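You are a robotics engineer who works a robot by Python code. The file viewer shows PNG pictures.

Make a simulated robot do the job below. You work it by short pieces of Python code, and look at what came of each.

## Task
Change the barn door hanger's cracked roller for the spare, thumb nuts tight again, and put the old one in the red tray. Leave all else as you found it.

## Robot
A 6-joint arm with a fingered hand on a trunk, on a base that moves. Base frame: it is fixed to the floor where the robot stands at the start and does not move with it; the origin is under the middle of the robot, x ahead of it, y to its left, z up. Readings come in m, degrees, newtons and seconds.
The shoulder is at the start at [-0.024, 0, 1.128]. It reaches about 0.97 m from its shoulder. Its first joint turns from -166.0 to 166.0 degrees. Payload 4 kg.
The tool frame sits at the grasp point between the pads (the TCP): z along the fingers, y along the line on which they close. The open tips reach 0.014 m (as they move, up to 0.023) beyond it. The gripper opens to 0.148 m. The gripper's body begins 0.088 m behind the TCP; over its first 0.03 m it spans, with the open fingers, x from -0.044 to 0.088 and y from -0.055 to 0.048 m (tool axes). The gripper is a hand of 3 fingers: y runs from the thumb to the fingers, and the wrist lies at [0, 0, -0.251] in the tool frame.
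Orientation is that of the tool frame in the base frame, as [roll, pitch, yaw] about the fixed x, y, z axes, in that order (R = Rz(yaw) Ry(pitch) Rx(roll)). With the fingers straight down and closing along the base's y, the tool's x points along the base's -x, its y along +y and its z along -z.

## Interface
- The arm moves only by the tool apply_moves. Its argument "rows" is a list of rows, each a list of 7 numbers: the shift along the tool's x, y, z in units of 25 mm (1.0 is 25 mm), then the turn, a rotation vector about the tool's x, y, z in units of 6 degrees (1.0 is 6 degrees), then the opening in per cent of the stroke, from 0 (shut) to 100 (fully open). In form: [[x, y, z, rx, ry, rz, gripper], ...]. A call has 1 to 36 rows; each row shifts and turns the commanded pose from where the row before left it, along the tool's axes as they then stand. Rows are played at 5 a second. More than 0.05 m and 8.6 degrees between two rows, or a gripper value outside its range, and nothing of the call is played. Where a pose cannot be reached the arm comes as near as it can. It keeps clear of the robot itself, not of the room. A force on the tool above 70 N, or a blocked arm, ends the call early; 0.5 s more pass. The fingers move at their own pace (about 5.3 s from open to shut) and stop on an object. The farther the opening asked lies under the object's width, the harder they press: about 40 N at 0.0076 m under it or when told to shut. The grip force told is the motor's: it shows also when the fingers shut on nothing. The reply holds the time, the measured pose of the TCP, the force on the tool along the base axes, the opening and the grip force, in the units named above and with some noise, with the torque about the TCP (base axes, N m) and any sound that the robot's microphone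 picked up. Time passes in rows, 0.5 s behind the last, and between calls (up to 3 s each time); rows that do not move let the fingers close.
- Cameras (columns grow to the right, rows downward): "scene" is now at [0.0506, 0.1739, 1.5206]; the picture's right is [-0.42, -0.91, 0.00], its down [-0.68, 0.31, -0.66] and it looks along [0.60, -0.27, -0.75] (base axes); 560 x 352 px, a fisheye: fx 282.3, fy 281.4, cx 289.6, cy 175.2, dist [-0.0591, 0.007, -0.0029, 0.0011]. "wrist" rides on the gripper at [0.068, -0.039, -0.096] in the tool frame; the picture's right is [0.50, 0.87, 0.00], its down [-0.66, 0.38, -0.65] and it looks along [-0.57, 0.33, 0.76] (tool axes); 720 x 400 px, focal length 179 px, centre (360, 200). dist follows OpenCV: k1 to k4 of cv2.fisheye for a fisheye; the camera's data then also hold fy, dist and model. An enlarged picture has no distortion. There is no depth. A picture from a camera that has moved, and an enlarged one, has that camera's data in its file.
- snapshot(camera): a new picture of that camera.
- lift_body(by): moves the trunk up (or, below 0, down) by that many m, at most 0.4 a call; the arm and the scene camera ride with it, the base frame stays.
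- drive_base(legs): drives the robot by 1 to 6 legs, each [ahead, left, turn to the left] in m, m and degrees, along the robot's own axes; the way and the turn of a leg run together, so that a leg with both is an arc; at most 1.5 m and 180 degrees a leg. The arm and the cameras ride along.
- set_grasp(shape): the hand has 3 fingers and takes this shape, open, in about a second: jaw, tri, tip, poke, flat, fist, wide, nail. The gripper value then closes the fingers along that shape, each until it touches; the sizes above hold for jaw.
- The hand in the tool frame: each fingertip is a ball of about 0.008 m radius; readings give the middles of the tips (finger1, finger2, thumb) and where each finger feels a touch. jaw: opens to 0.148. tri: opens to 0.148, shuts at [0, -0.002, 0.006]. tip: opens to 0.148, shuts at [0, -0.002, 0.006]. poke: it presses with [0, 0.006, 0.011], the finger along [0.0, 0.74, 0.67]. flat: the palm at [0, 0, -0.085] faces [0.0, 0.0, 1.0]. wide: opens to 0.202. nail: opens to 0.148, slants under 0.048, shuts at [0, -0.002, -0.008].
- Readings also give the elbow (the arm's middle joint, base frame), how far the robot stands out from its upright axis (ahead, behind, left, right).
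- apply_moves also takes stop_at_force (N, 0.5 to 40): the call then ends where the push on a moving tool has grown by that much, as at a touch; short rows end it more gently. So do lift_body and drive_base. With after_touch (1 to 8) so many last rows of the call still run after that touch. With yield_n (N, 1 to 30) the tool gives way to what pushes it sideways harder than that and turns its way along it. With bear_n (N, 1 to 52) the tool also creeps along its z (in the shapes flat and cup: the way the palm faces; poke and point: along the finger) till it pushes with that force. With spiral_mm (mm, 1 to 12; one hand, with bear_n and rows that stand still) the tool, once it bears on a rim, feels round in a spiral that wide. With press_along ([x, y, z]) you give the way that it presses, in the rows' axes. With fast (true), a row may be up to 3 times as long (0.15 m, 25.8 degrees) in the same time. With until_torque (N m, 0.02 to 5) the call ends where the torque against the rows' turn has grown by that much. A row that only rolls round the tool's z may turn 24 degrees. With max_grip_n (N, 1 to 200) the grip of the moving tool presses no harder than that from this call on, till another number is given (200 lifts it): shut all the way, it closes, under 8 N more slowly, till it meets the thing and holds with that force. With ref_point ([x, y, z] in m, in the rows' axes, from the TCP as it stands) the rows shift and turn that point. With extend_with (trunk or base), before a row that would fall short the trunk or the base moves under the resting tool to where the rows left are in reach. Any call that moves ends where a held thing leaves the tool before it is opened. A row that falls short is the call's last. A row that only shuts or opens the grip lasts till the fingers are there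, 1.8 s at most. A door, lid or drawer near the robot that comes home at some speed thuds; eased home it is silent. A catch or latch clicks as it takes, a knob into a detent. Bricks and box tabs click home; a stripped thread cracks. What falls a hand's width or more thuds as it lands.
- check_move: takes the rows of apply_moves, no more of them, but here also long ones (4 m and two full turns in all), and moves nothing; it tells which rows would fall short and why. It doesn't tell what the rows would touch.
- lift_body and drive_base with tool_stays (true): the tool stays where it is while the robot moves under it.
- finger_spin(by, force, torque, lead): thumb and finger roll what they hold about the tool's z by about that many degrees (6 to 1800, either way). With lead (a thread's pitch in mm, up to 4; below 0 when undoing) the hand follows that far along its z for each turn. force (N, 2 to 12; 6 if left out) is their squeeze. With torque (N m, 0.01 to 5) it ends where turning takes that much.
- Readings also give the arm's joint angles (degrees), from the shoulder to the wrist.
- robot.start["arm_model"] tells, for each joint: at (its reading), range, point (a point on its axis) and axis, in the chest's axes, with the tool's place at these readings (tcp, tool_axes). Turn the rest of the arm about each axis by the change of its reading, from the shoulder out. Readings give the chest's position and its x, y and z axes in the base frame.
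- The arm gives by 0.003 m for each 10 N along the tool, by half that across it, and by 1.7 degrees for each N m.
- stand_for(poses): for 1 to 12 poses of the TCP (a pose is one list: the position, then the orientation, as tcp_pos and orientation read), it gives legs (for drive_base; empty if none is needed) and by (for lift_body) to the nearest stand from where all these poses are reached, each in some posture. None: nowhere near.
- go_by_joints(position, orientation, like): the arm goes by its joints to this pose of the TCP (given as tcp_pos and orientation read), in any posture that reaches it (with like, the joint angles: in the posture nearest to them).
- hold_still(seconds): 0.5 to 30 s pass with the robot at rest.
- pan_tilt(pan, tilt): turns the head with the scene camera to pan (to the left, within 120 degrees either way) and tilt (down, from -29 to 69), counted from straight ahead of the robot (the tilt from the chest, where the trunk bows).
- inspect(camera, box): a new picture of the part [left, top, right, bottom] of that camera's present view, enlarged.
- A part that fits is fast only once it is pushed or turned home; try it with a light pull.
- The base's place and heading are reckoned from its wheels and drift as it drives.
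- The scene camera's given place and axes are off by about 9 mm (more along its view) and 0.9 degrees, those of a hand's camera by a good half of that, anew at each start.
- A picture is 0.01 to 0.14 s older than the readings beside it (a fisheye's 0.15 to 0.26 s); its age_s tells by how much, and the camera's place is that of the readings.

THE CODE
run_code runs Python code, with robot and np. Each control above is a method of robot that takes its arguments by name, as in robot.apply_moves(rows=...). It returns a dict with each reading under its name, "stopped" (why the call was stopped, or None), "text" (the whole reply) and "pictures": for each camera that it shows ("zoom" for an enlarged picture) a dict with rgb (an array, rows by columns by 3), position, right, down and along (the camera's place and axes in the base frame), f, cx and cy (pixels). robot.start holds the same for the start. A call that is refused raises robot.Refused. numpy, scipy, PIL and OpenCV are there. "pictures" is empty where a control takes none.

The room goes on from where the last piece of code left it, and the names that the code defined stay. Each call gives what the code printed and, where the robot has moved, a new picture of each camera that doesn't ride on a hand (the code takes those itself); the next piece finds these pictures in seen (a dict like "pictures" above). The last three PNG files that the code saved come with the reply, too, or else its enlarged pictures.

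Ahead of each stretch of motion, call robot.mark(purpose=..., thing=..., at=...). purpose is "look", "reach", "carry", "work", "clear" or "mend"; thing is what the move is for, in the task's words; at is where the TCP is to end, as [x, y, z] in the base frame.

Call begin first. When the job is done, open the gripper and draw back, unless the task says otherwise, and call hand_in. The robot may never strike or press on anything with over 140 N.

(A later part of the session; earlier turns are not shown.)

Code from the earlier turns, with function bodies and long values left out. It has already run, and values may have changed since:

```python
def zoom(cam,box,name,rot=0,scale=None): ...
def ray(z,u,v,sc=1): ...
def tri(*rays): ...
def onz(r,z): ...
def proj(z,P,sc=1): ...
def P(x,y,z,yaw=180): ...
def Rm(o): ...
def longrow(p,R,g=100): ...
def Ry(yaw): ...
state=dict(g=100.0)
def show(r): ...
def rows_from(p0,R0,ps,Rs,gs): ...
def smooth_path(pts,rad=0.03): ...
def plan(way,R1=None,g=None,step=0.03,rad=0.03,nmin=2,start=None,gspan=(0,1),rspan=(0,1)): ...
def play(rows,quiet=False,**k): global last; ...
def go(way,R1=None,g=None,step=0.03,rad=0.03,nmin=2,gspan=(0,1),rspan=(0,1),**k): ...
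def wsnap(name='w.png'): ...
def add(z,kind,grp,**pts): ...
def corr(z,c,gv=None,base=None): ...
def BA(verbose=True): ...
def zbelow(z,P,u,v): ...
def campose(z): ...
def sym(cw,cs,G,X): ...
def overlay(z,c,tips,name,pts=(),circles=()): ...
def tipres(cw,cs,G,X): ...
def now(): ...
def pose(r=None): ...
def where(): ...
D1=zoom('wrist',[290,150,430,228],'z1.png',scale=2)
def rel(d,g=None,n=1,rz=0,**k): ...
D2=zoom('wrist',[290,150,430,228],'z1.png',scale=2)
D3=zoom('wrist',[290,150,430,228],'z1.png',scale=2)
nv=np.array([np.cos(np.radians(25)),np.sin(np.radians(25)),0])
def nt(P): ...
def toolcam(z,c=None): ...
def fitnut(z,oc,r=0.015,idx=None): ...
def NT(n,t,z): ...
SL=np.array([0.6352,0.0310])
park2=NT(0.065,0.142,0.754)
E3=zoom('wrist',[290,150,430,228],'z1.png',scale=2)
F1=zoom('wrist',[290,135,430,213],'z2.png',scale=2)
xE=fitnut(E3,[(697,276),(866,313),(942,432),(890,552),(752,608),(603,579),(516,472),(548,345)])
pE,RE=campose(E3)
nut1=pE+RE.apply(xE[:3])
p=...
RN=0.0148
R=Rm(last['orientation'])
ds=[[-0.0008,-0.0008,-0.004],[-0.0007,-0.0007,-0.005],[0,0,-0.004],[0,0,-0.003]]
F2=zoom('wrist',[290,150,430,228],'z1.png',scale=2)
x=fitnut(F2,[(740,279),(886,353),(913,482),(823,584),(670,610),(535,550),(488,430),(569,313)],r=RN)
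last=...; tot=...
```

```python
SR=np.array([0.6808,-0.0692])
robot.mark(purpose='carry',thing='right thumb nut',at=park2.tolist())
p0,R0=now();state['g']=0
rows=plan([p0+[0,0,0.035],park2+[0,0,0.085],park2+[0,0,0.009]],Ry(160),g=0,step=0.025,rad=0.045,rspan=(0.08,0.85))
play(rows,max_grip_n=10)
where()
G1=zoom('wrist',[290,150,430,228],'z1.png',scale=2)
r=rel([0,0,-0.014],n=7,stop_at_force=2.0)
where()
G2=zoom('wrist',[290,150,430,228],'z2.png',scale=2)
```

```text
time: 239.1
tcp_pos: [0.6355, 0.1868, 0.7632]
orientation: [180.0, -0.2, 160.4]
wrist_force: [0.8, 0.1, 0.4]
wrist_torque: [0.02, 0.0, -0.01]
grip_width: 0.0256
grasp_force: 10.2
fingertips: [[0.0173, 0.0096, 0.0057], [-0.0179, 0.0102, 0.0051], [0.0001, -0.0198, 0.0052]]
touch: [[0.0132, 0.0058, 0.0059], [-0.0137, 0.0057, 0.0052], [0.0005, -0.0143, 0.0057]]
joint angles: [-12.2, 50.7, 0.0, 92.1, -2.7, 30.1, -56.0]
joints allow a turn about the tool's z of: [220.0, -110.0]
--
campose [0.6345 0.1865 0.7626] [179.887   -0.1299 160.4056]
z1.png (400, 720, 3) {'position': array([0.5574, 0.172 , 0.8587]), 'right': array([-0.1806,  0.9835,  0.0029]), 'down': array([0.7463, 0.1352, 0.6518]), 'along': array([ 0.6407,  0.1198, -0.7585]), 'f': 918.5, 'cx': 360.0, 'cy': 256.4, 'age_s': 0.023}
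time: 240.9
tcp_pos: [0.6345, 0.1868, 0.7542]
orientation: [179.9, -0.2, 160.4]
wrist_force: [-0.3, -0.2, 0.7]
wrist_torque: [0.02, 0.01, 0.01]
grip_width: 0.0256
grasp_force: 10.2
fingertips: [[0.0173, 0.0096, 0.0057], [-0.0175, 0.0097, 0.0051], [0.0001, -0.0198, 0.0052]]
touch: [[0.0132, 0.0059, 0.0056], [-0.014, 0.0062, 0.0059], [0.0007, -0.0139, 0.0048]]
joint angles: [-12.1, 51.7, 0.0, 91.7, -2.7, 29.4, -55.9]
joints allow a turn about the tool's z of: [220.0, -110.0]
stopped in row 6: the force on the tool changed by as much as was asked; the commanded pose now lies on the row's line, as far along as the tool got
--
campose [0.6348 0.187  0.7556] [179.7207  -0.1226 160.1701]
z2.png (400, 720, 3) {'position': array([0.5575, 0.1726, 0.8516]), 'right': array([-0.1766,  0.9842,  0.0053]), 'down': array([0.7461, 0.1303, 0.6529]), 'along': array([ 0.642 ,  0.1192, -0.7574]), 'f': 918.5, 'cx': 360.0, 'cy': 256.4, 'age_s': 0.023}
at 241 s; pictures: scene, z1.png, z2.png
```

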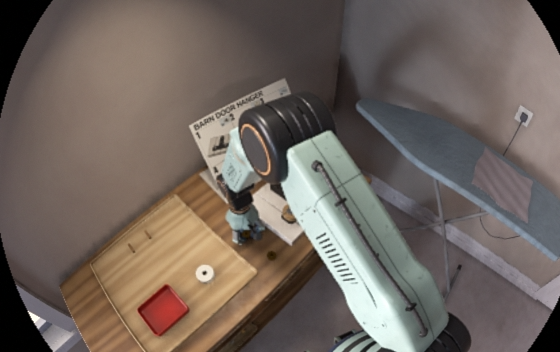

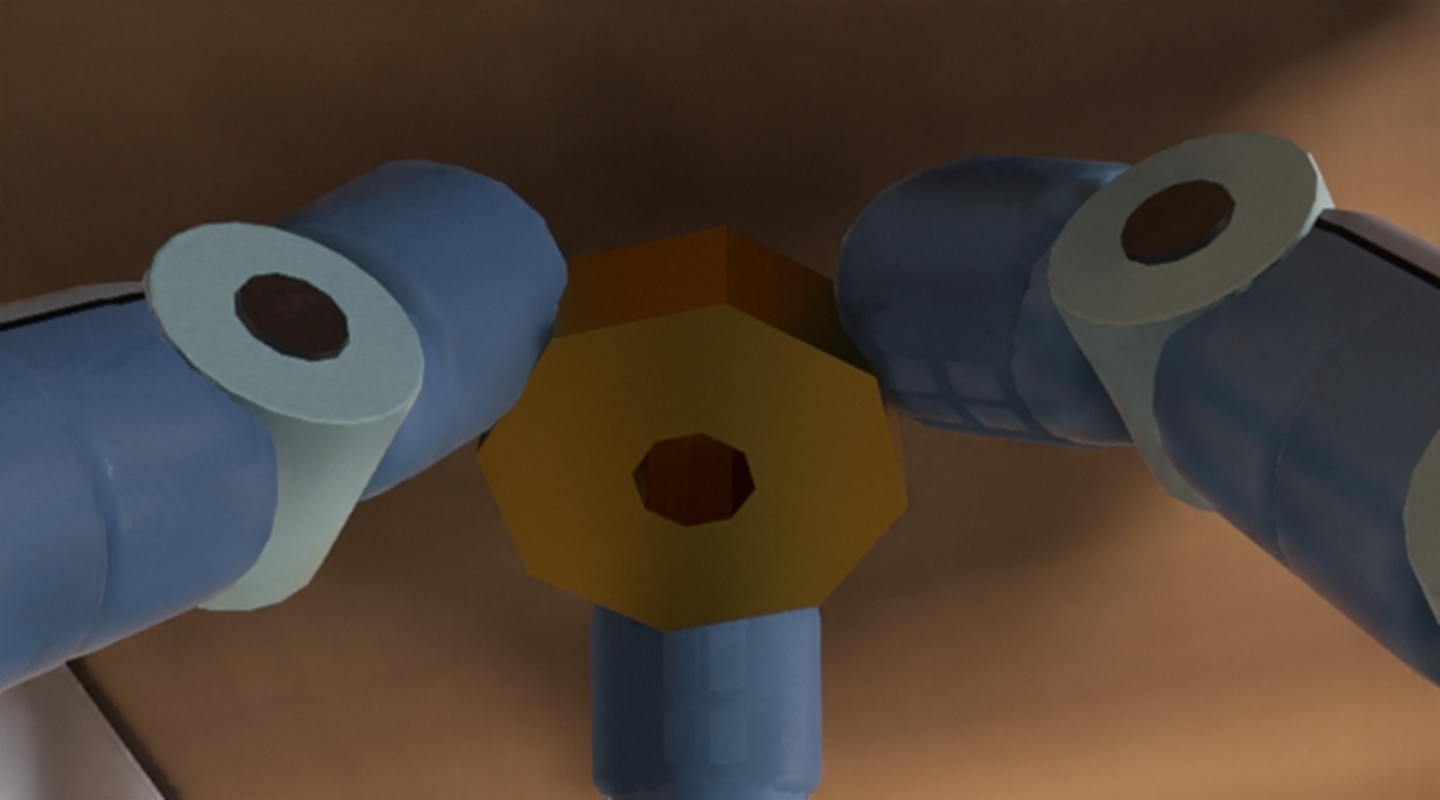

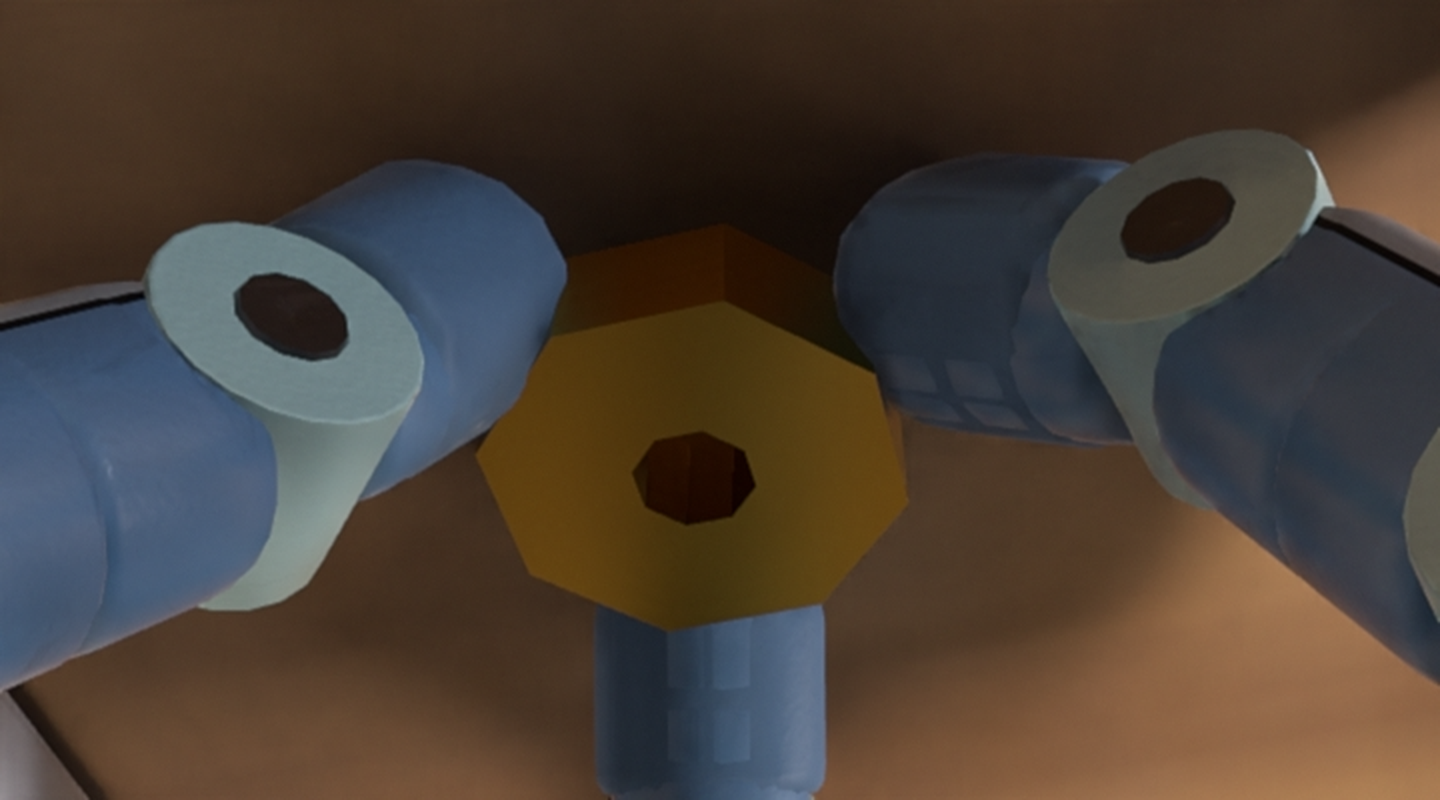

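```python
park2m=(np.array(last['tcp_pos'])+campose(G2)[0])/2
robot.mark(purpose='clear',thing='right thumb nut',at=(park2+[0,0,0.02]).tolist())
play([[0,0,0,0,0,0,31]])
G3=zoom('wrist',[290,150,430,228],'z1.png',scale=2)
BC=np.r_[(SL+SR)/2,0]
tgt=BC+0.008*nv+[0,0,0.826]
robot.mark(purpose='reach',thing='keeper bar of the hanger',at=[tgt[0],tgt[1],0.806])
p0,R0=now()
go([p0+[0,0,0.10],tgt+[0,0,0.03],tgt],Ry(114.8),g=31,step=0.026,rad=0.045,rspan=(0.1,0.9))
where();lastH=last
H1=zoom('wrist',[260,100,460,240],'z2.png',scale=2)
SH=zoom('scene',[268,172,328,232],'z3.png',scale=2)
```

```text
time: 242.2
tcp_pos: [0.6345, 0.1868, 0.7544]
orientation: [180.0, -0.2, 160.4]
wrist_force: [-0.2, -0.3, 1.0]
mean force: [-0.06, 0.12, 0.56]
wrist_torque: [0.03, -0.03, 0.0]
grip_width: 0.0498
grasp_force: 6.4
fingertips: [[0.0276, 0.0157, 0.0065], [-0.0279, 0.0161, 0.0049], [-0.0001, -0.0312, 0.0058]]
touch: [[0.0284, 0.0159, 0.0151], [-0.0303, 0.0117, 0.0147], -]
joint angles: [-12.1, 51.7, 0.0, 91.7, -2.7, 29.4, -56.0]
joints allow a turn about the tool's z of: [220.0, -110.0]
--
z1.png (400, 720, 3) {'position': array([0.5575, 0.1726, 0.8518]), 'right': array([-0.1766,  0.9842,  0.0053]), 'down': array([0.7462, 0.1304, 0.6528]), 'along': array([ 0.6419,  0.1192, -0.7575]), 'f': 918.5, 'cx': 360.0, 'cy': 256.4, 'age_s': 0.023}
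time: 242.8
tcp_pos: [0.6345, 0.1862, 0.7661]
orientation: [179.9, -0.2, 160.4]
wrist_force: [0.2, 0.6, 0.3]
wrist_torque: [0.03, -0.02, 0.0]
grip_width: 0.0435
grasp_force: 0.1
fingertips: [[0.0237, 0.0138, 0.005], [-0.0227, 0.0137, 0.0054], [0.0, -0.0292, 0.0047]]
joint angles: [-12.2, 50.2, 0.0, 92.3, -2.7, 30.2, -56.0]
joints allow a turn about the tool's z of: [230.0, -110.0]
stopped in row 2: the held thing left the tool; the commanded pose is now the measured one
--
campose [0.635  0.1885 0.7659] [179.8432  -0.1014 160.2038]
z2.png (400, 720, 3) {'position': array([0.5578, 0.1742, 0.8619]), 'right': array([-0.1772,  0.9842,  0.0032]), 'down': array([0.7463, 0.1321, 0.6524]), 'along': array([ 0.6416,  0.118 , -0.7579]), 'f': 511.7, 'cx': 360.0, 'cy': 285.7, 'age_s': 0.019}
z3.png (560, 560, 3) {'position': array([0.1794, 0.2439, 1.5206]), 'right': array([-0.4182, -0.9084, -0.0001]), 'down': array([-0.6843,  0.3151, -0.6576]), 'along': array([ 0.5974, -0.2749, -0.7533]), 'f': 2089.1, 'cx': 215.7, 'cy': 76.2, 'age_s': 0.234}
at 243 s; pictures: scene, z1.png, z2.png, z3.png
```

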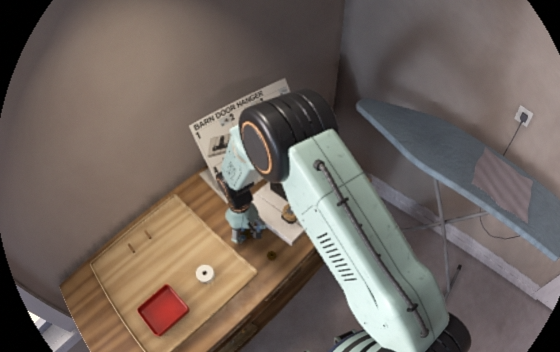

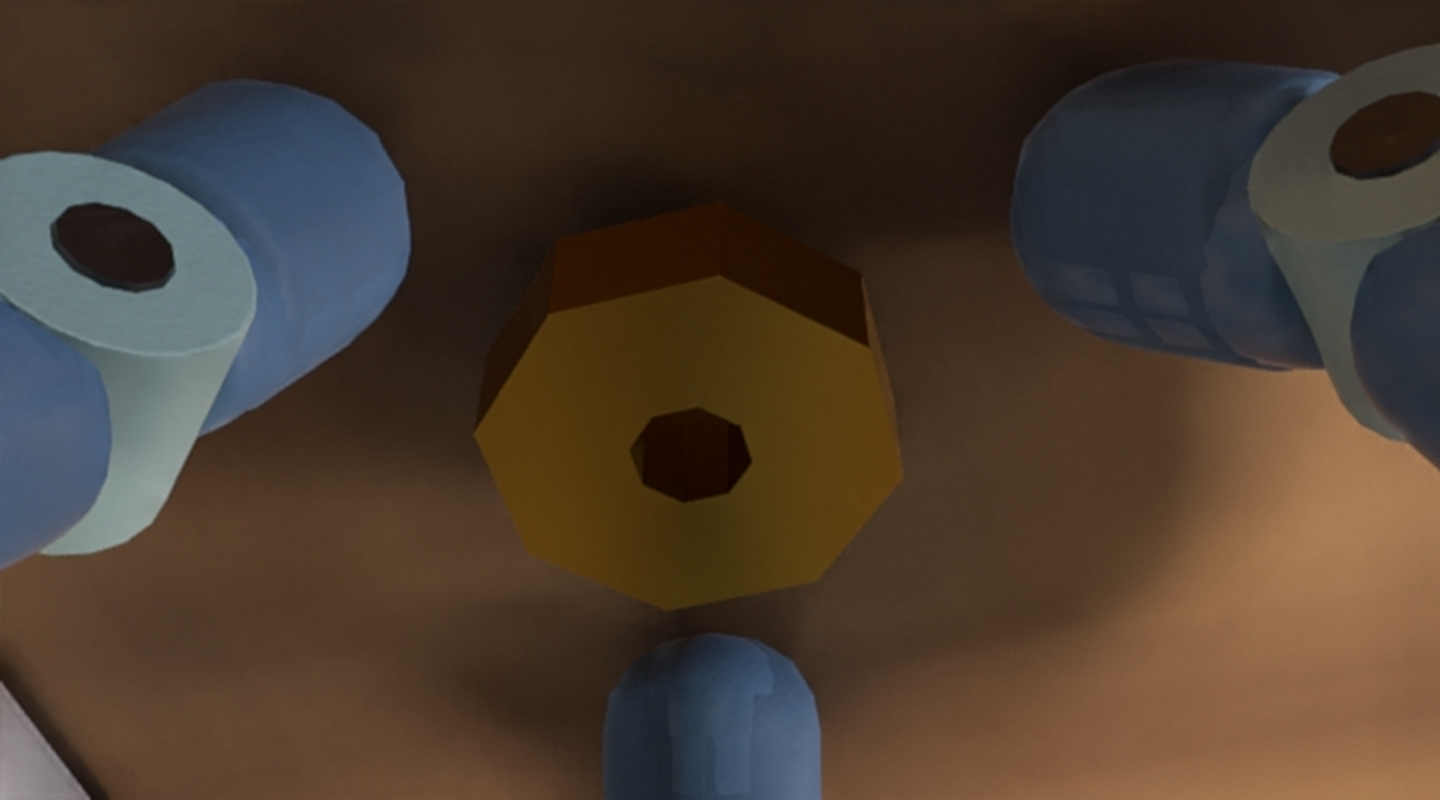

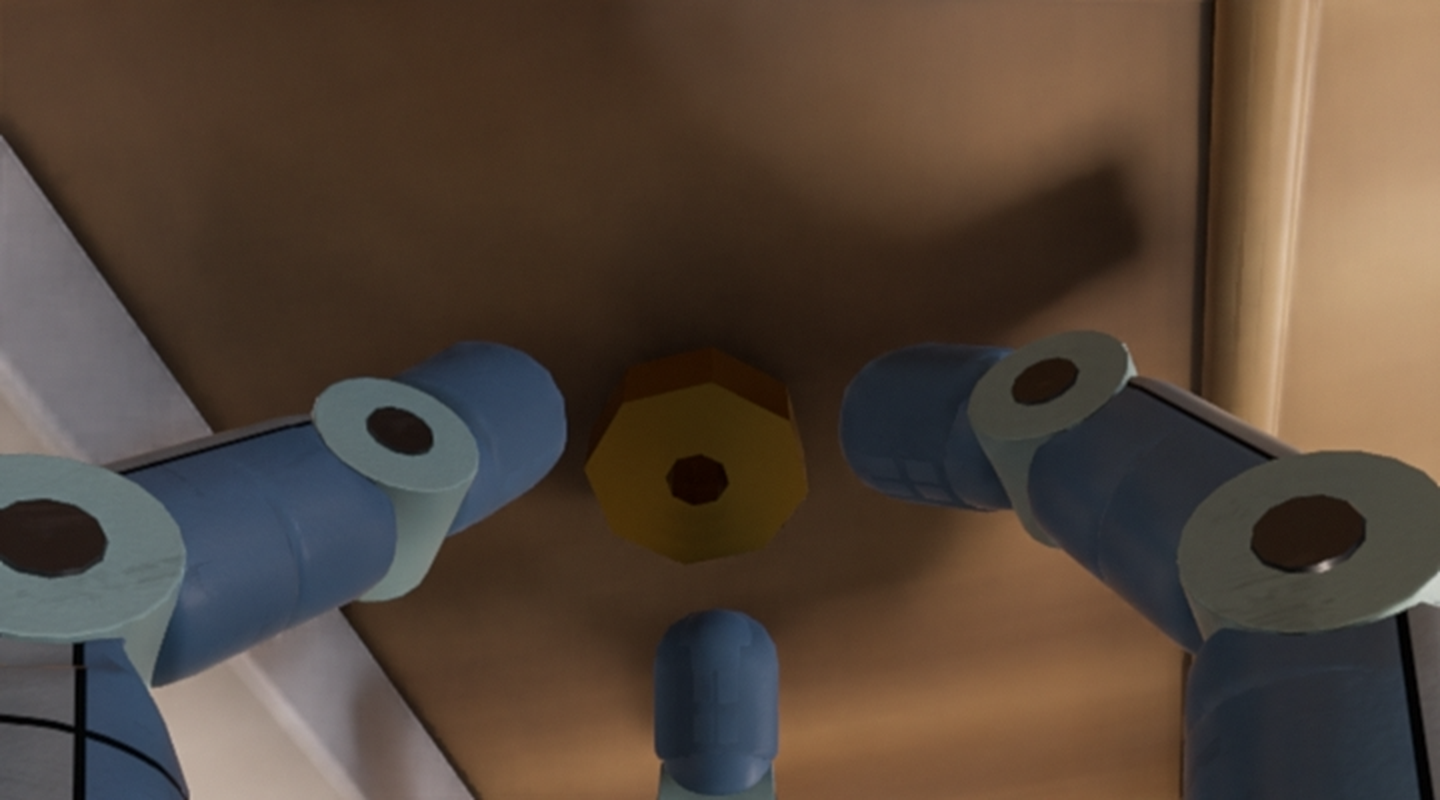

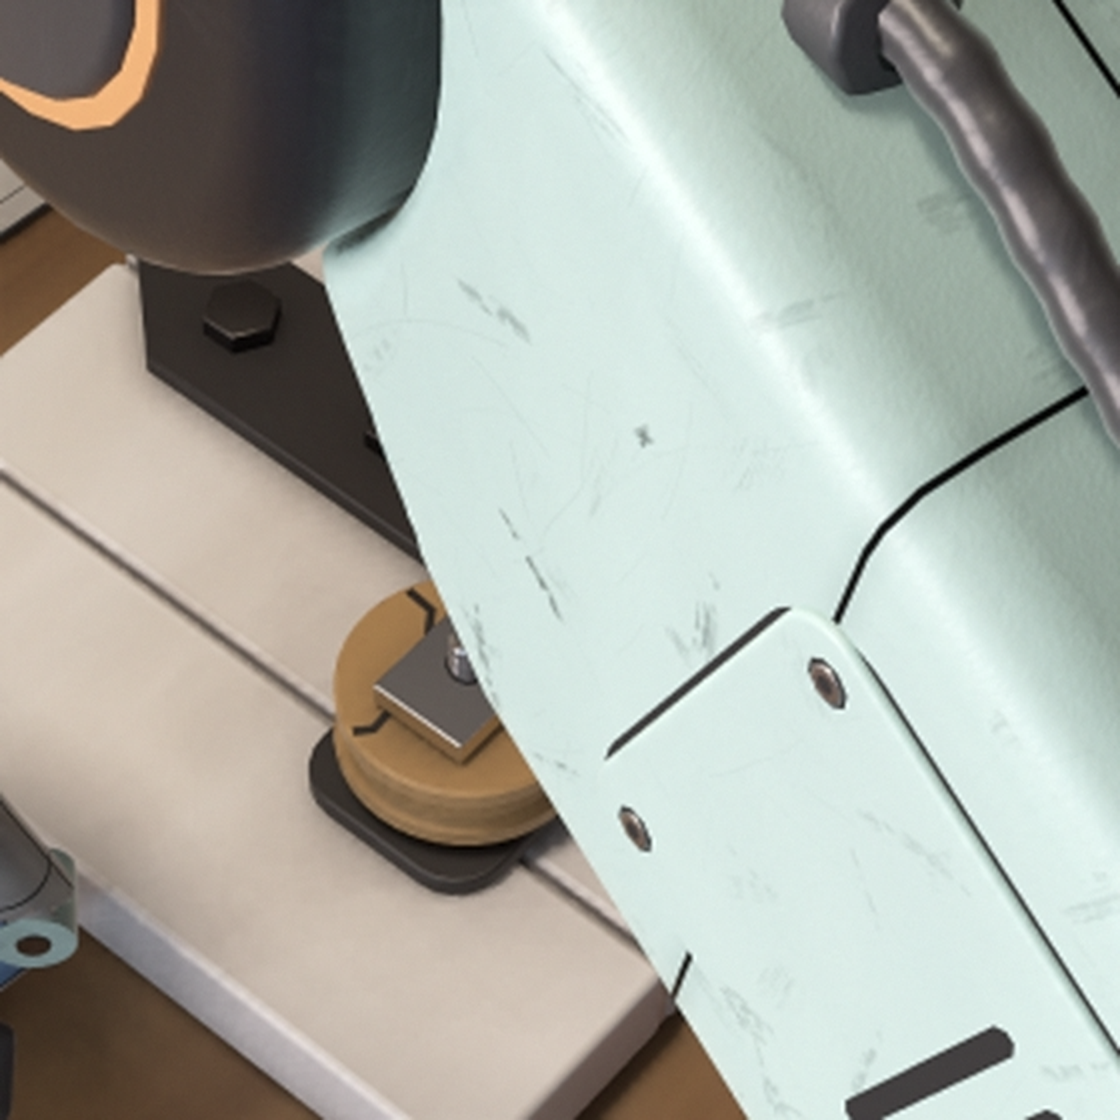

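```python
xG=fitnut(G3,[(721,275),(869,347),(903,474),(818,581),(667,610),(528,553),(474,433),(551,314)],r=RN)
pG,RG=campose(G3);nut2=pG+RG.apply(xG[:3]);print('nut2',nut2)
xE=fitnut(E3,[(697,276),(866,313),(942,432),(890,552),(752,608),(603,579),(516,472),(548,345)],r=RN)
nut1=pE+RE.apply(xE[:3]);print('nut1',nut1)
robot.mark(purpose='reach',thing='keeper bar of the hanger',at=[tgt[0],tgt[1],0.806])
p0,R0=now()
go([p0+[0,0,0.088],tgt+[0,0,0.03],tgt],Ry(114.8),g=31,step=0.026,rad=0.045,rspan=(0.08,0.9))
where();lastH=last
H1=zoom('wrist',[260,100,460,240],'z2.png',scale=2)
SH=zoom('scene',[268,172,328,232],'z3.png',scale=2)
```

```text
nut top in tool [-0.0001 -0.001   0.0011] ang 23.2 tilt [ 0.4278 -0.3482] rms 0.8
nut2 [0.6345 0.186  0.7547]
nut top in tool [0.0008 0.0012 0.0016] ang 8.0 tilt [-0.6947  0.3537] rms 0.8
nut1 [0.5348 0.1411 0.754 ]
time: 246.3
tcp_pos: [0.6655, -0.0172, 0.826]
orientation: [180.0, -0.1, 115.1]
wrist_force: [-0.2, 0.5, -0.7]
wrist_torque: [0.0, 0.0, 0.0]
grip_width: 0.0464
grasp_force: 0.1
fingertips: [[0.0263, 0.016, 0.0061], [-0.0268, 0.0149, 0.0053], [-0.0007, -0.031, 0.0061]]
joint angles: [8.9, 45.7, 0.0, 88.2, 2.0, 38.9, -35.4]
joints allow a turn about the tool's z of: [200.0, -130.0]
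--
campose [ 0.6653 -0.0179  0.8269] [-179.9755   -0.075   114.9242]
z2.png (400, 720, 3) {'position': array([0.6011, 0.0271, 0.923 ]), 'right': array([0.5747, 0.8184, 0.0003]), 'down': array([ 0.6208, -0.4361,  0.6515]), 'along': array([ 0.5333, -0.3742, -0.7587]), 'f': 511.7, 'cx': 360.0, 'cy': 285.7, 'age_s': 0.035}
z3.png (560, 560, 3) {'position': array([0.1796, 0.244 , 1.5206]), 'right': array([-0.4182, -0.9084,  0.    ]), 'down': array([-0.6844,  0.3151, -0.6575]), 'along': array([ 0.5973, -0.2749, -0.7534]), 'f': 2089.1, 'cx': 215.7, 'cy': 76.2, 'age_s': 0.217}
at 246 s; pictures: scene, z2.png, z3.png
```

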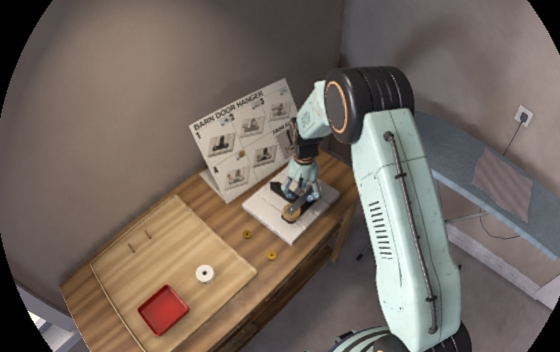

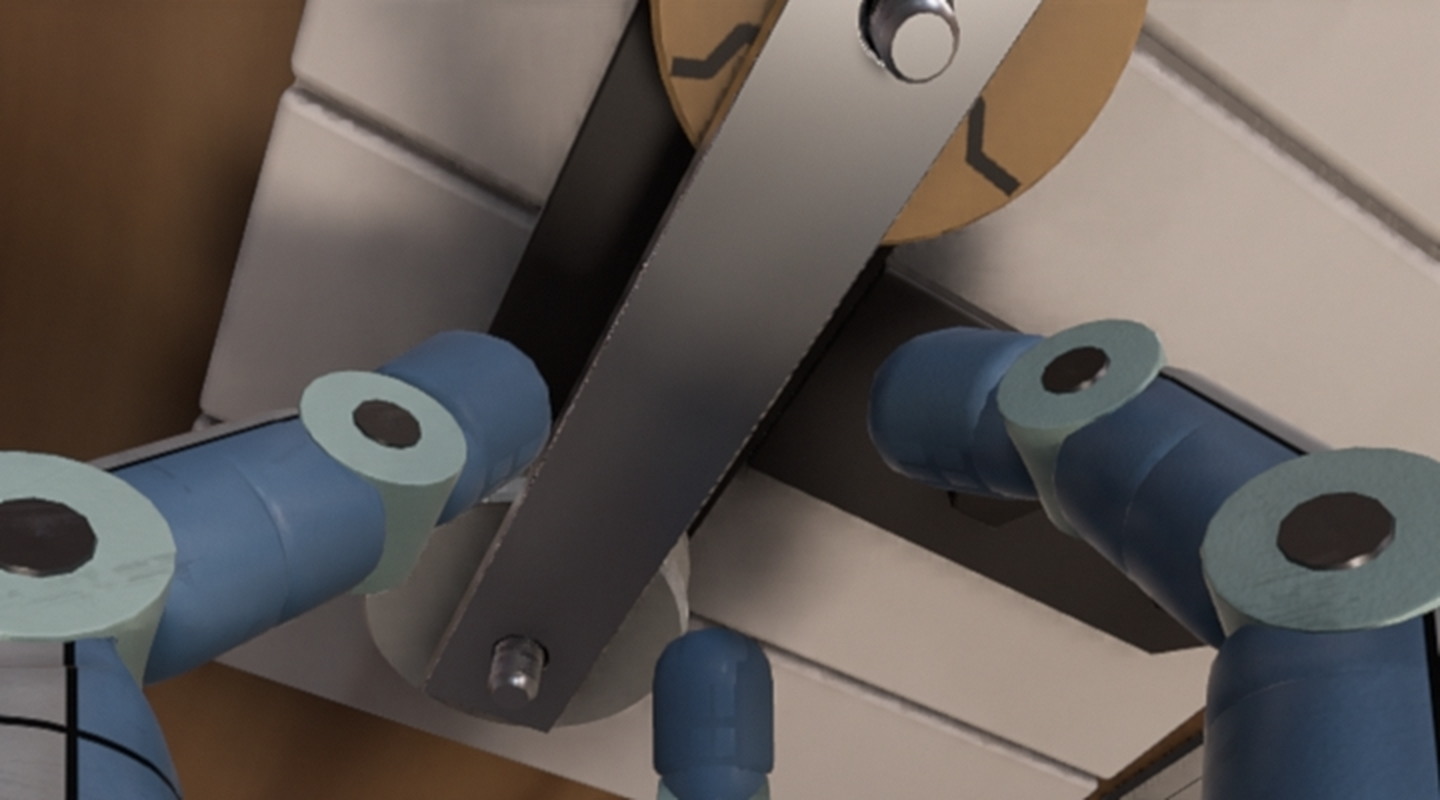

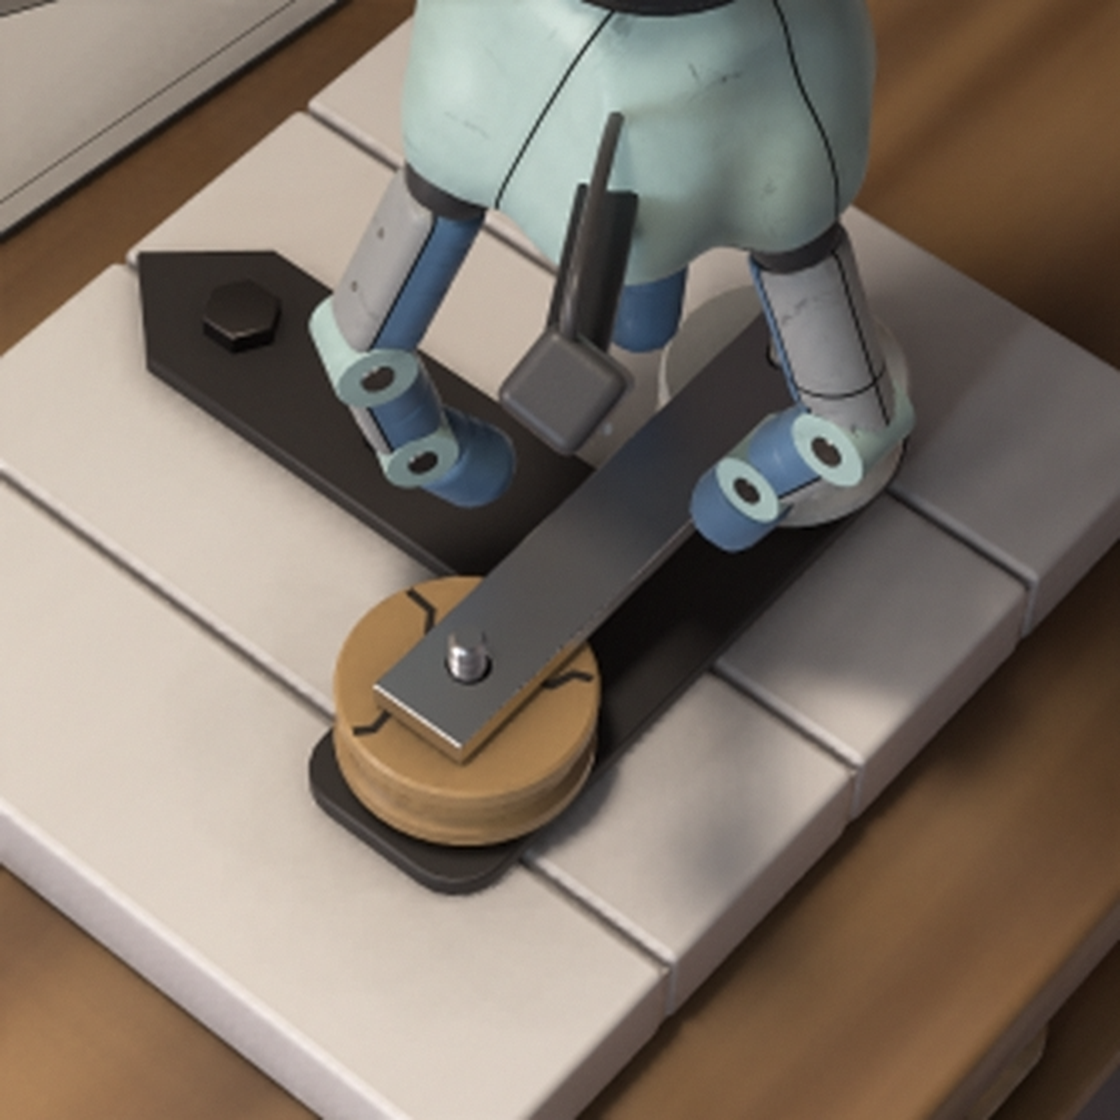

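```python
tc=toolcam(H1)
for zz in (0.014,0.015,0.016,0.017):
    a=onz(ray(tc,921,46,2),zz);b=onz(ray(tc,512,690,2),zz);print(zz,a,b,np.linalg.norm(a-b))
for pnt in [(425,692),(547,731),(1040,0),(787,0),(600,352),(770,410)]: print(onz(ray(tc,*pnt,2),0.0243))
H2=zoom('wrist',[370,70,490,136],'z1.png',scale=2)
H3=zoom('wrist',[270,185,390,251],'z2.png',scale=2)
```

```text
0.014 [ 0.0563 -0.0077  0.014 ] [-0.0513 -0.0078  0.014 ] 0.10762583004118208
0.015 [ 0.0562 -0.0074  0.015 ] [-0.0524 -0.0076  0.015 ] 0.10859712118550958
0.016 [ 0.056  -0.0071  0.016 ] [-0.0535 -0.0073  0.016 ] 0.10956841232983712
0.017 [ 0.0559 -0.0069  0.017 ] [-0.0546 -0.007   0.017 ] 0.11053970347416463
[-0.0705 -0.018   0.0243]
[-0.0697  0.0046  0.0243]
[0.0648 0.0034 0.0243]
[ 0.0517 -0.0198  0.0243]
[ 0.0044 -0.0195  0.0243]
[0.0078 0.0047 0.0243]
z1.png (400, 720, 3) {'position': array([0.6011, 0.0271, 0.923 ]), 'right': array([0.5747, 0.8184, 0.0003]), 'down': array([ 0.6208, -0.4361,  0.6515]), 'along': array([ 0.5333, -0.3742, -0.7587]), 'f': 1074.6, 'cx': -60.0, 'cy': 782.0, 'age_s': 0.035}
z2.png (400, 720, 3) {'position': array([0.6011, 0.0271, 0.923 ]), 'right': array([0.5747, 0.8184, 0.0003]), 'down': array([ 0.6208, -0.4361,  0.6515]), 'along': array([ 0.5333, -0.3742, -0.7587]), 'f': 1074.6, 'cx': 540.0, 'cy': 92.0, 'age_s': 0.035}
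at 246 s; pictures: z1.png, z2.png
```

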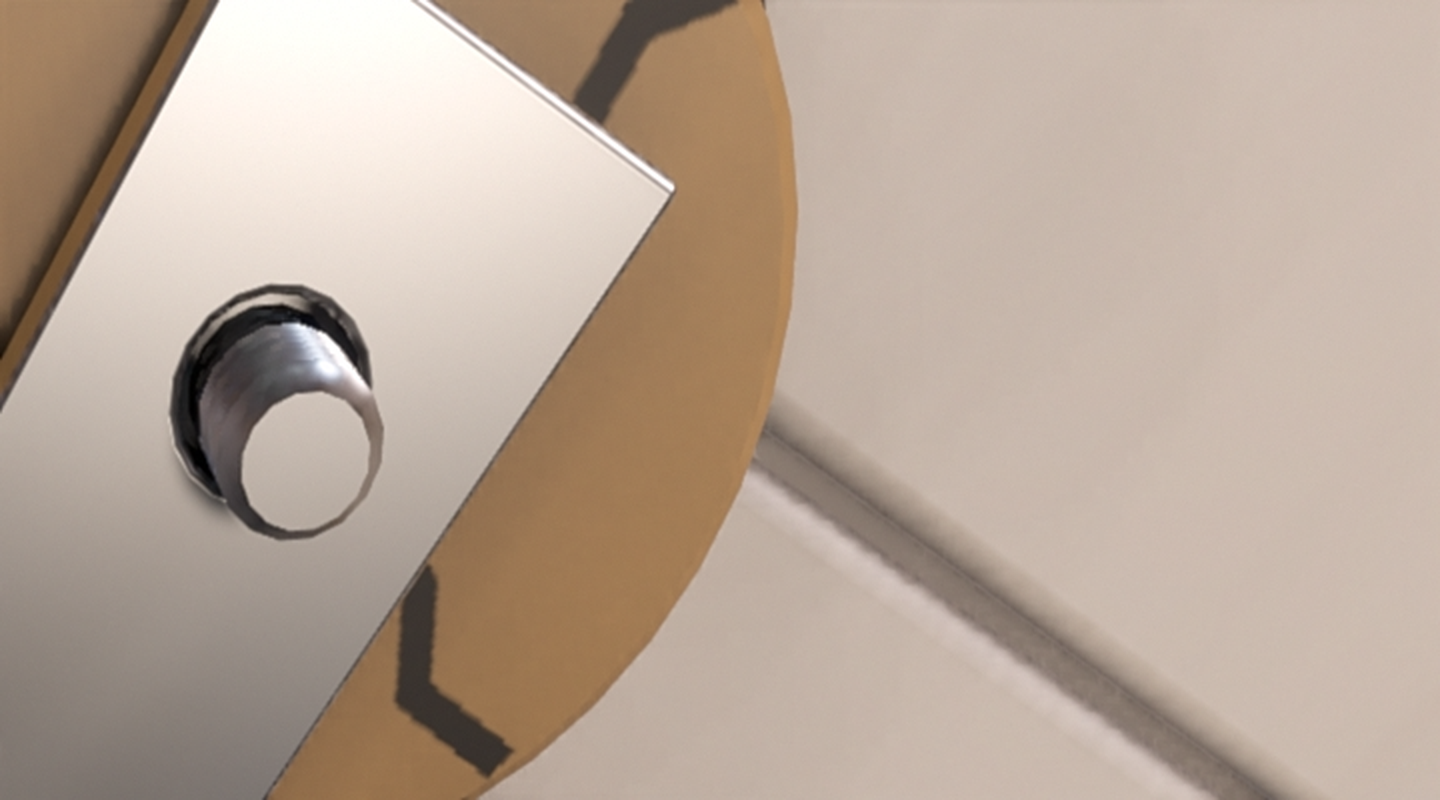

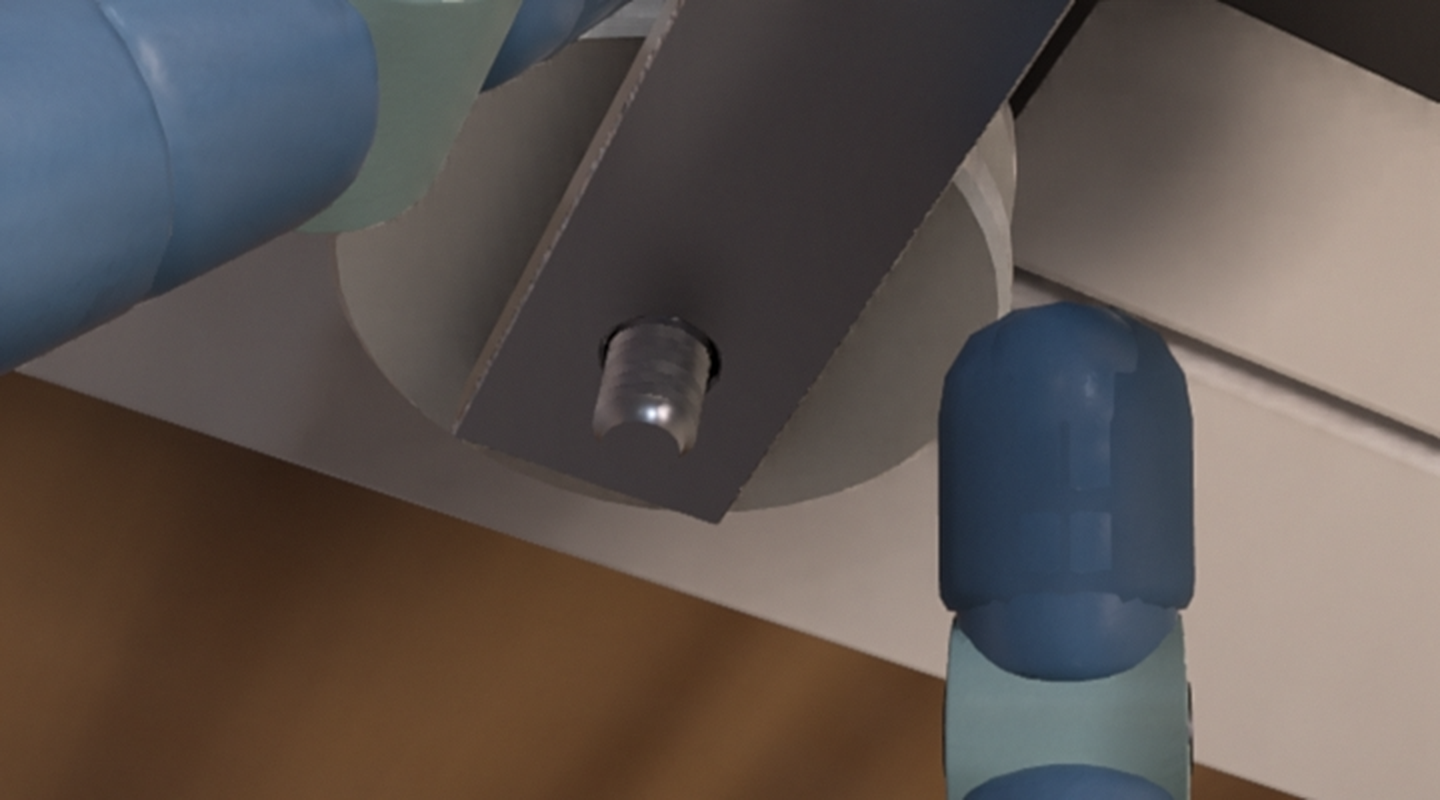

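```python
def trow(x=0,y=0,z=0,g=None,rx=0,ry=0,rz=0):
    return [x/0.025,y/0.025,z/0.025,rx/6,ry/6,rz/6,state['g'] if g is None else g]
r=play([trow(.001,.0003,.005),trow(.0008,0,.006),trow(0,0,.005),trow(0,0,.003),trow(0,0,.002)],stop_at_force=4)
where()
I1=zoom('wrist',[250,80,490,260],'z1.png',scale=2)
if not r['stopped']:
    r=play([trow(0,-0.0008,0,g=22),trow(g=0),trow(g=0),trow(g=0)],max_grip_n=15)
    where();lastI=last
    I2=zoom('wrist',[250,80,490,260],'z2.png',scale=2)
    SI=zoom('scene',[268,172,328,232],'z3.png',scale=2)
```

```text
time: 247.6
tcp_pos: [0.6663, -0.0155, 0.8059]
orientation: [-179.9, -0.1, 115.1]
wrist_force: [-0.5, 0.3, 0.2]
wrist_torque: [0.02, -0.05, -0.01]
grip_width: 0.0464
grasp_force: 0.0
fingertips: [[0.0263, 0.016, 0.0061], [-0.0268, 0.0149, 0.0053], [-0.0007, -0.031, 0.0061]]
joint angles: [8.6, 47.9, 0.0, 87.9, 2.0, 37.0, -35.2]
joints allow a turn about the tool's z of: [200.0, -130.0]
--
campose [ 0.6656 -0.0142  0.8051] [-179.9375   -0.0096  114.9244]
z1.png (400, 720, 3) {'position': array([0.6014, 0.0309, 0.9012]), 'right': array([ 0.5746,  0.8184, -0.0009]), 'down': array([ 0.6208, -0.4353,  0.652 ]), 'along': array([ 0.5332, -0.3752, -0.7583]), 'f': 398.0, 'cx': 337.8, 'cy': 266.7, 'age_s': 0.042}
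time: 249.2
tcp_pos: [0.6652, -0.0158, 0.8053]
orientation: [180.0, 0.0, 115.1]
wrist_force: [-0.1, 0.3, -0.1]
mean force: [0.24, 0.34, -0.09]
wrist_torque: [-0.01, 0.0, 0.01]
grip_width: 0.0313
grasp_force: 14.9
fingertips: [[0.0083, 0.0106, 0.0008], [-0.0095, 0.0105, 0.0008], [0.0, -0.0241, 0.0061]]
touch: [[0.0082, 0.0047, 0.0011], [-0.0087, 0.0044, 0.0018], [0.0003, -0.0203, 0.0056]]
joint angles: [8.7, 47.9, 0.0, 88.0, 2.0, 36.9, -35.3]
joints allow a turn about the tool's z of: [200.0, -130.0]
--
campose [ 0.6645 -0.0163  0.8061] [179.9879  -0.0623 115.016 ]
z2.png (400, 720, 3) {'position': array([0.6002, 0.0286, 0.9022]), 'right': array([0.5733, 0.8193, 0.0007]), 'down': array([ 0.621 , -0.4352,  0.6519]), 'along': array([ 0.5344, -0.3733, -0.7584]), 'f': 398.0, 'cx': 337.8, 'cy': 266.7, 'age_s': 0.042}
z3.png (560, 560, 3) {'position': array([0.1797, 0.244 , 1.5206]), 'right': array([-0.4182, -0.9084,  0.    ]), 'down': array([-0.6845,  0.3151, -0.6574]), 'along': array([ 0.5972, -0.2749, -0.7535]), 'f': 2089.1, 'cx': 215.7, 'cy': 76.2, 'age_s': 0.223}
at 249 s; pictures: scene, z1.png, z2.png, z3.png
```

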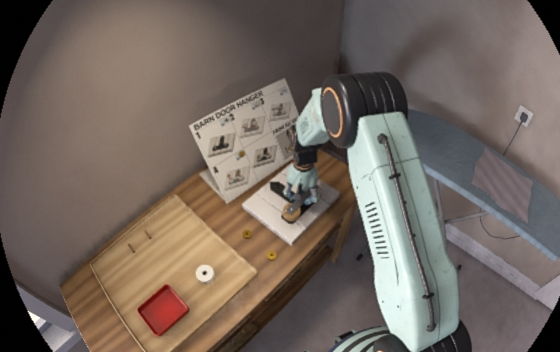

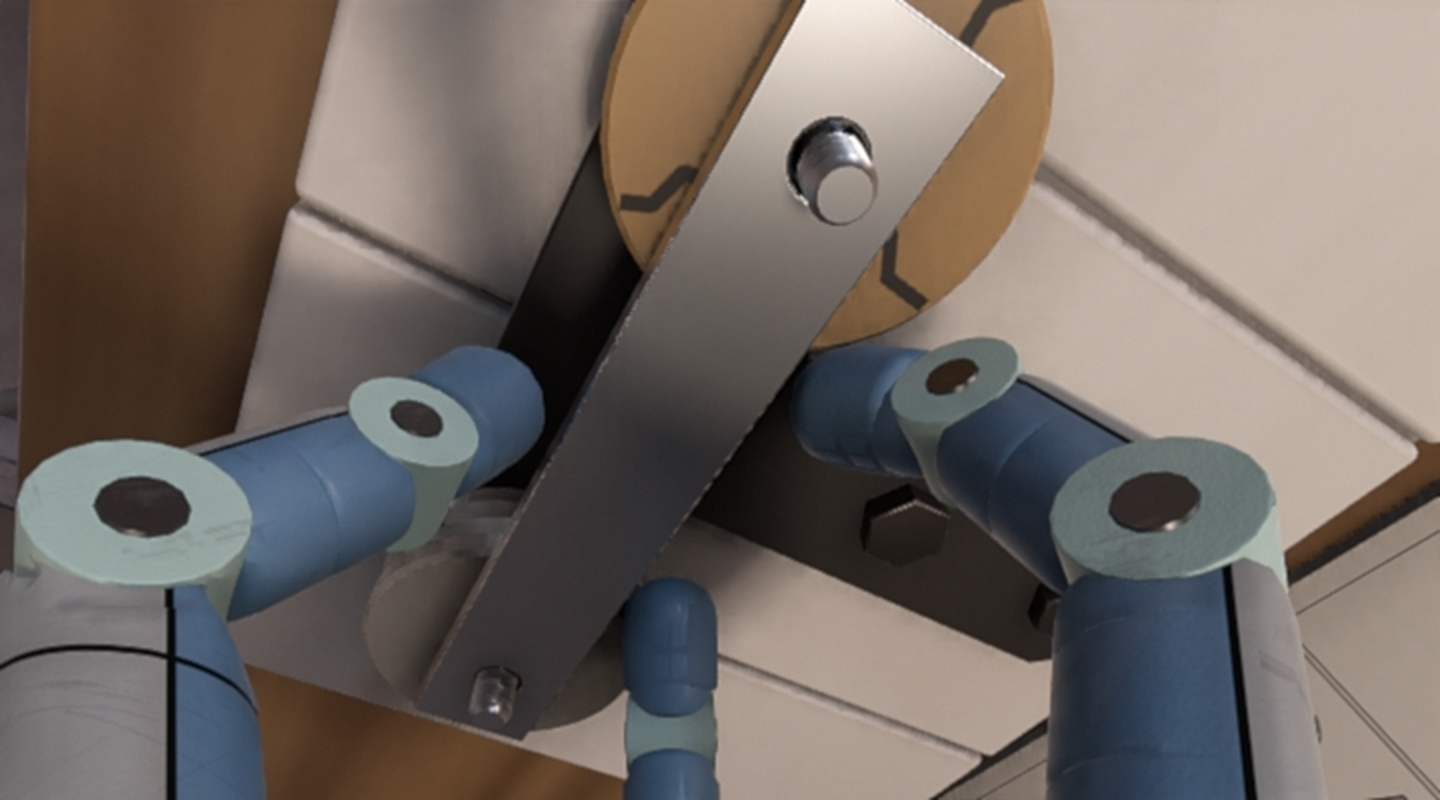

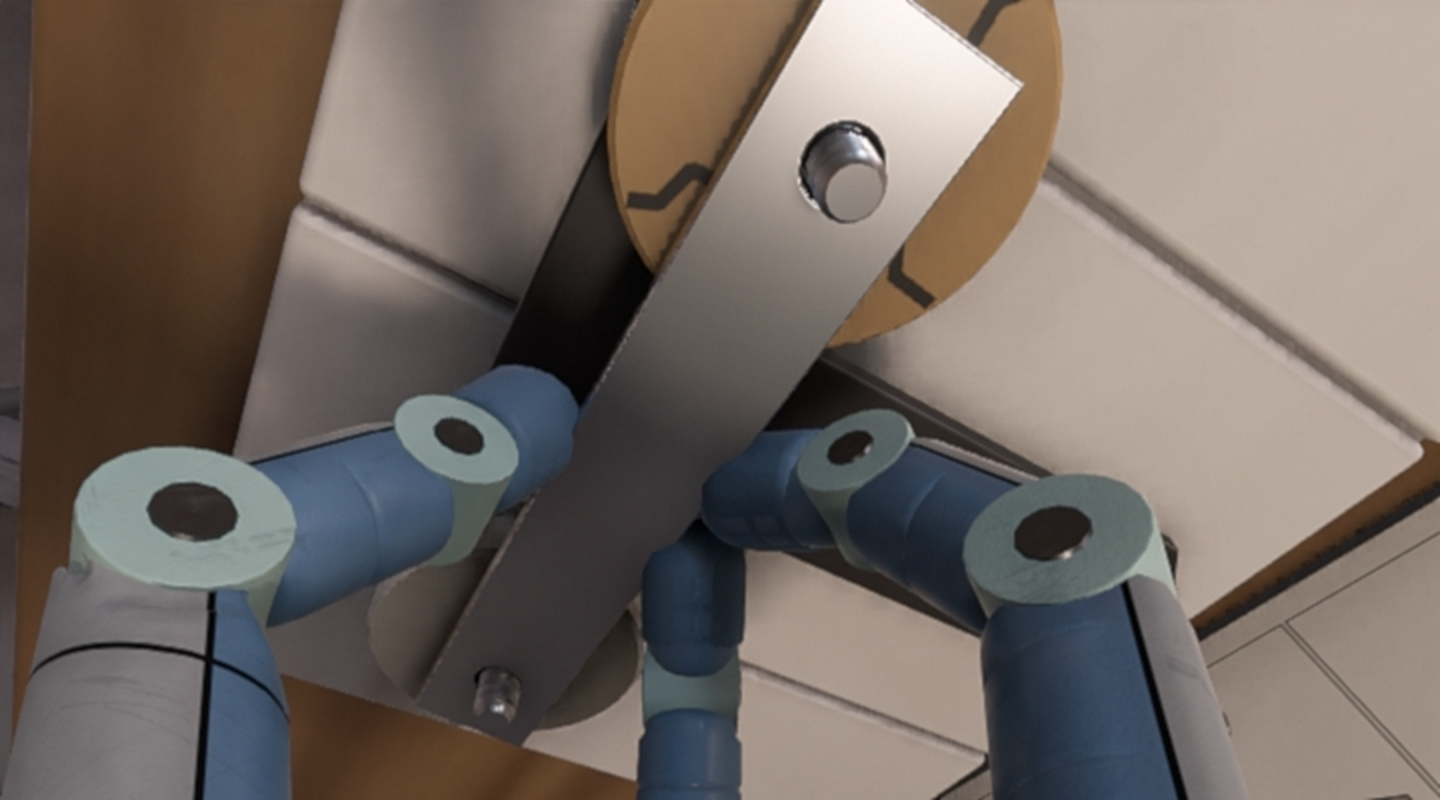

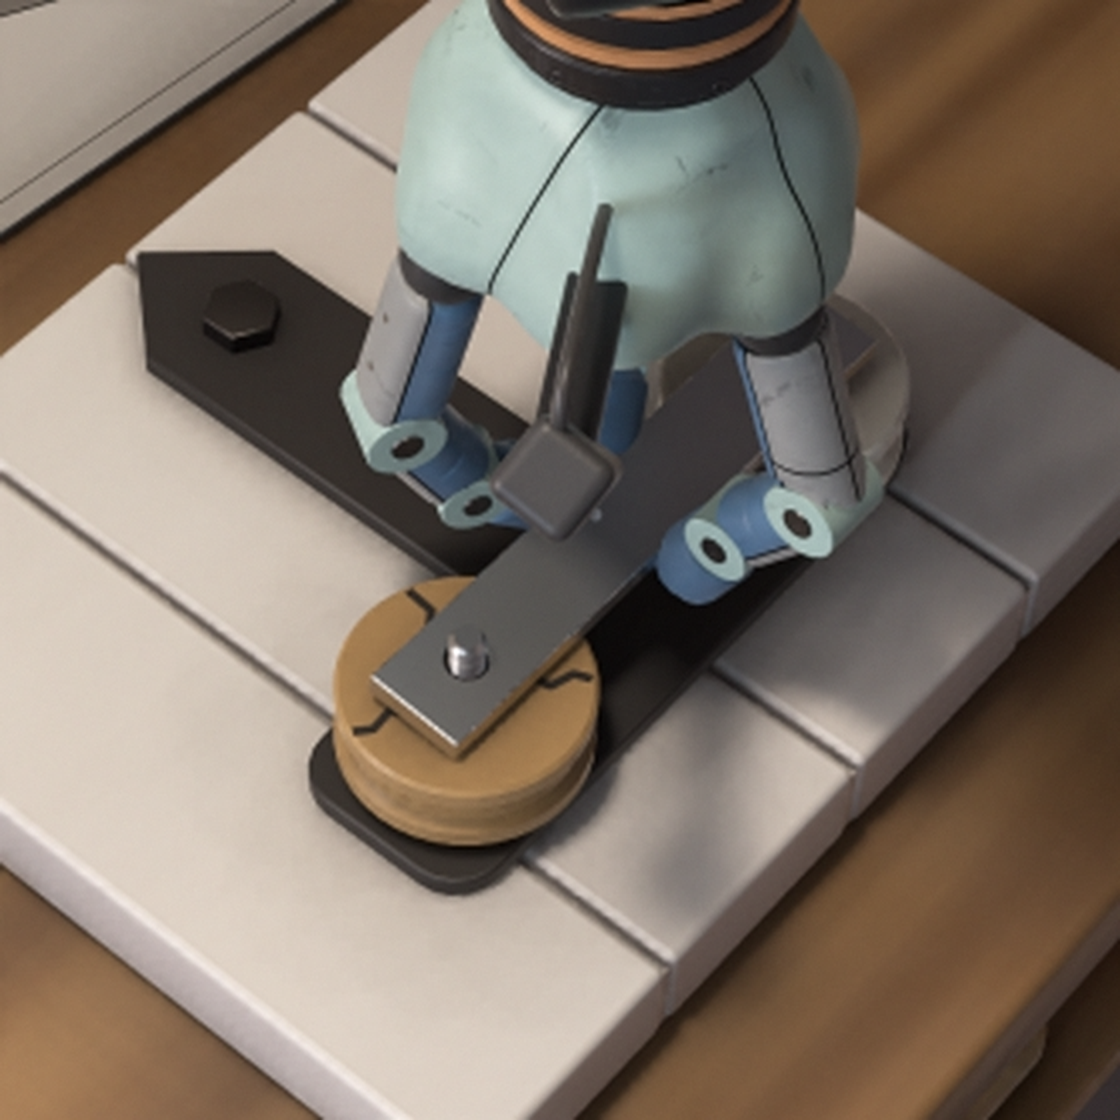

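```python
I3=zoom('wrist',[340,60,480,138],'z1.png',scale=2)
I4=zoom('wrist',[270,195,390,261],'z2.png',scale=2)
I5=zoom('wrist',[300,150,420,216],'z3.png',scale=2)
```

```text
z1.png (400, 720, 3) {'position': array([0.6002, 0.0286, 0.9022]), 'right': array([0.5733, 0.8193, 0.0007]), 'down': array([ 0.621 , -0.4352,  0.6519]), 'along': array([ 0.5344, -0.3733, -0.7584]), 'f': 918.5, 'cx': 103.6, 'cy': 717.9, 'age_s': 0.042}
z2.png (400, 720, 3) {'position': array([0.6002, 0.0286, 0.9022]), 'right': array([0.5733, 0.8193, 0.0007]), 'down': array([ 0.621 , -0.4352,  0.6519]), 'along': array([ 0.5344, -0.3733, -0.7584]), 'f': 1074.6, 'cx': 540.0, 'cy': 32.0, 'age_s': 0.042}
z3.png (400, 720, 3) {'position': array([0.6002, 0.0286, 0.9022]), 'right': array([0.5733, 0.8193, 0.0007]), 'down': array([ 0.621 , -0.4352,  0.6519]), 'along': array([ 0.5344, -0.3733, -0.7584]), 'f': 1074.6, 'cx': 360.0, 'cy': 302.0, 'age_s': 0.042}
at 249 s; pictures: z1.png, z2.png, z3.png
```

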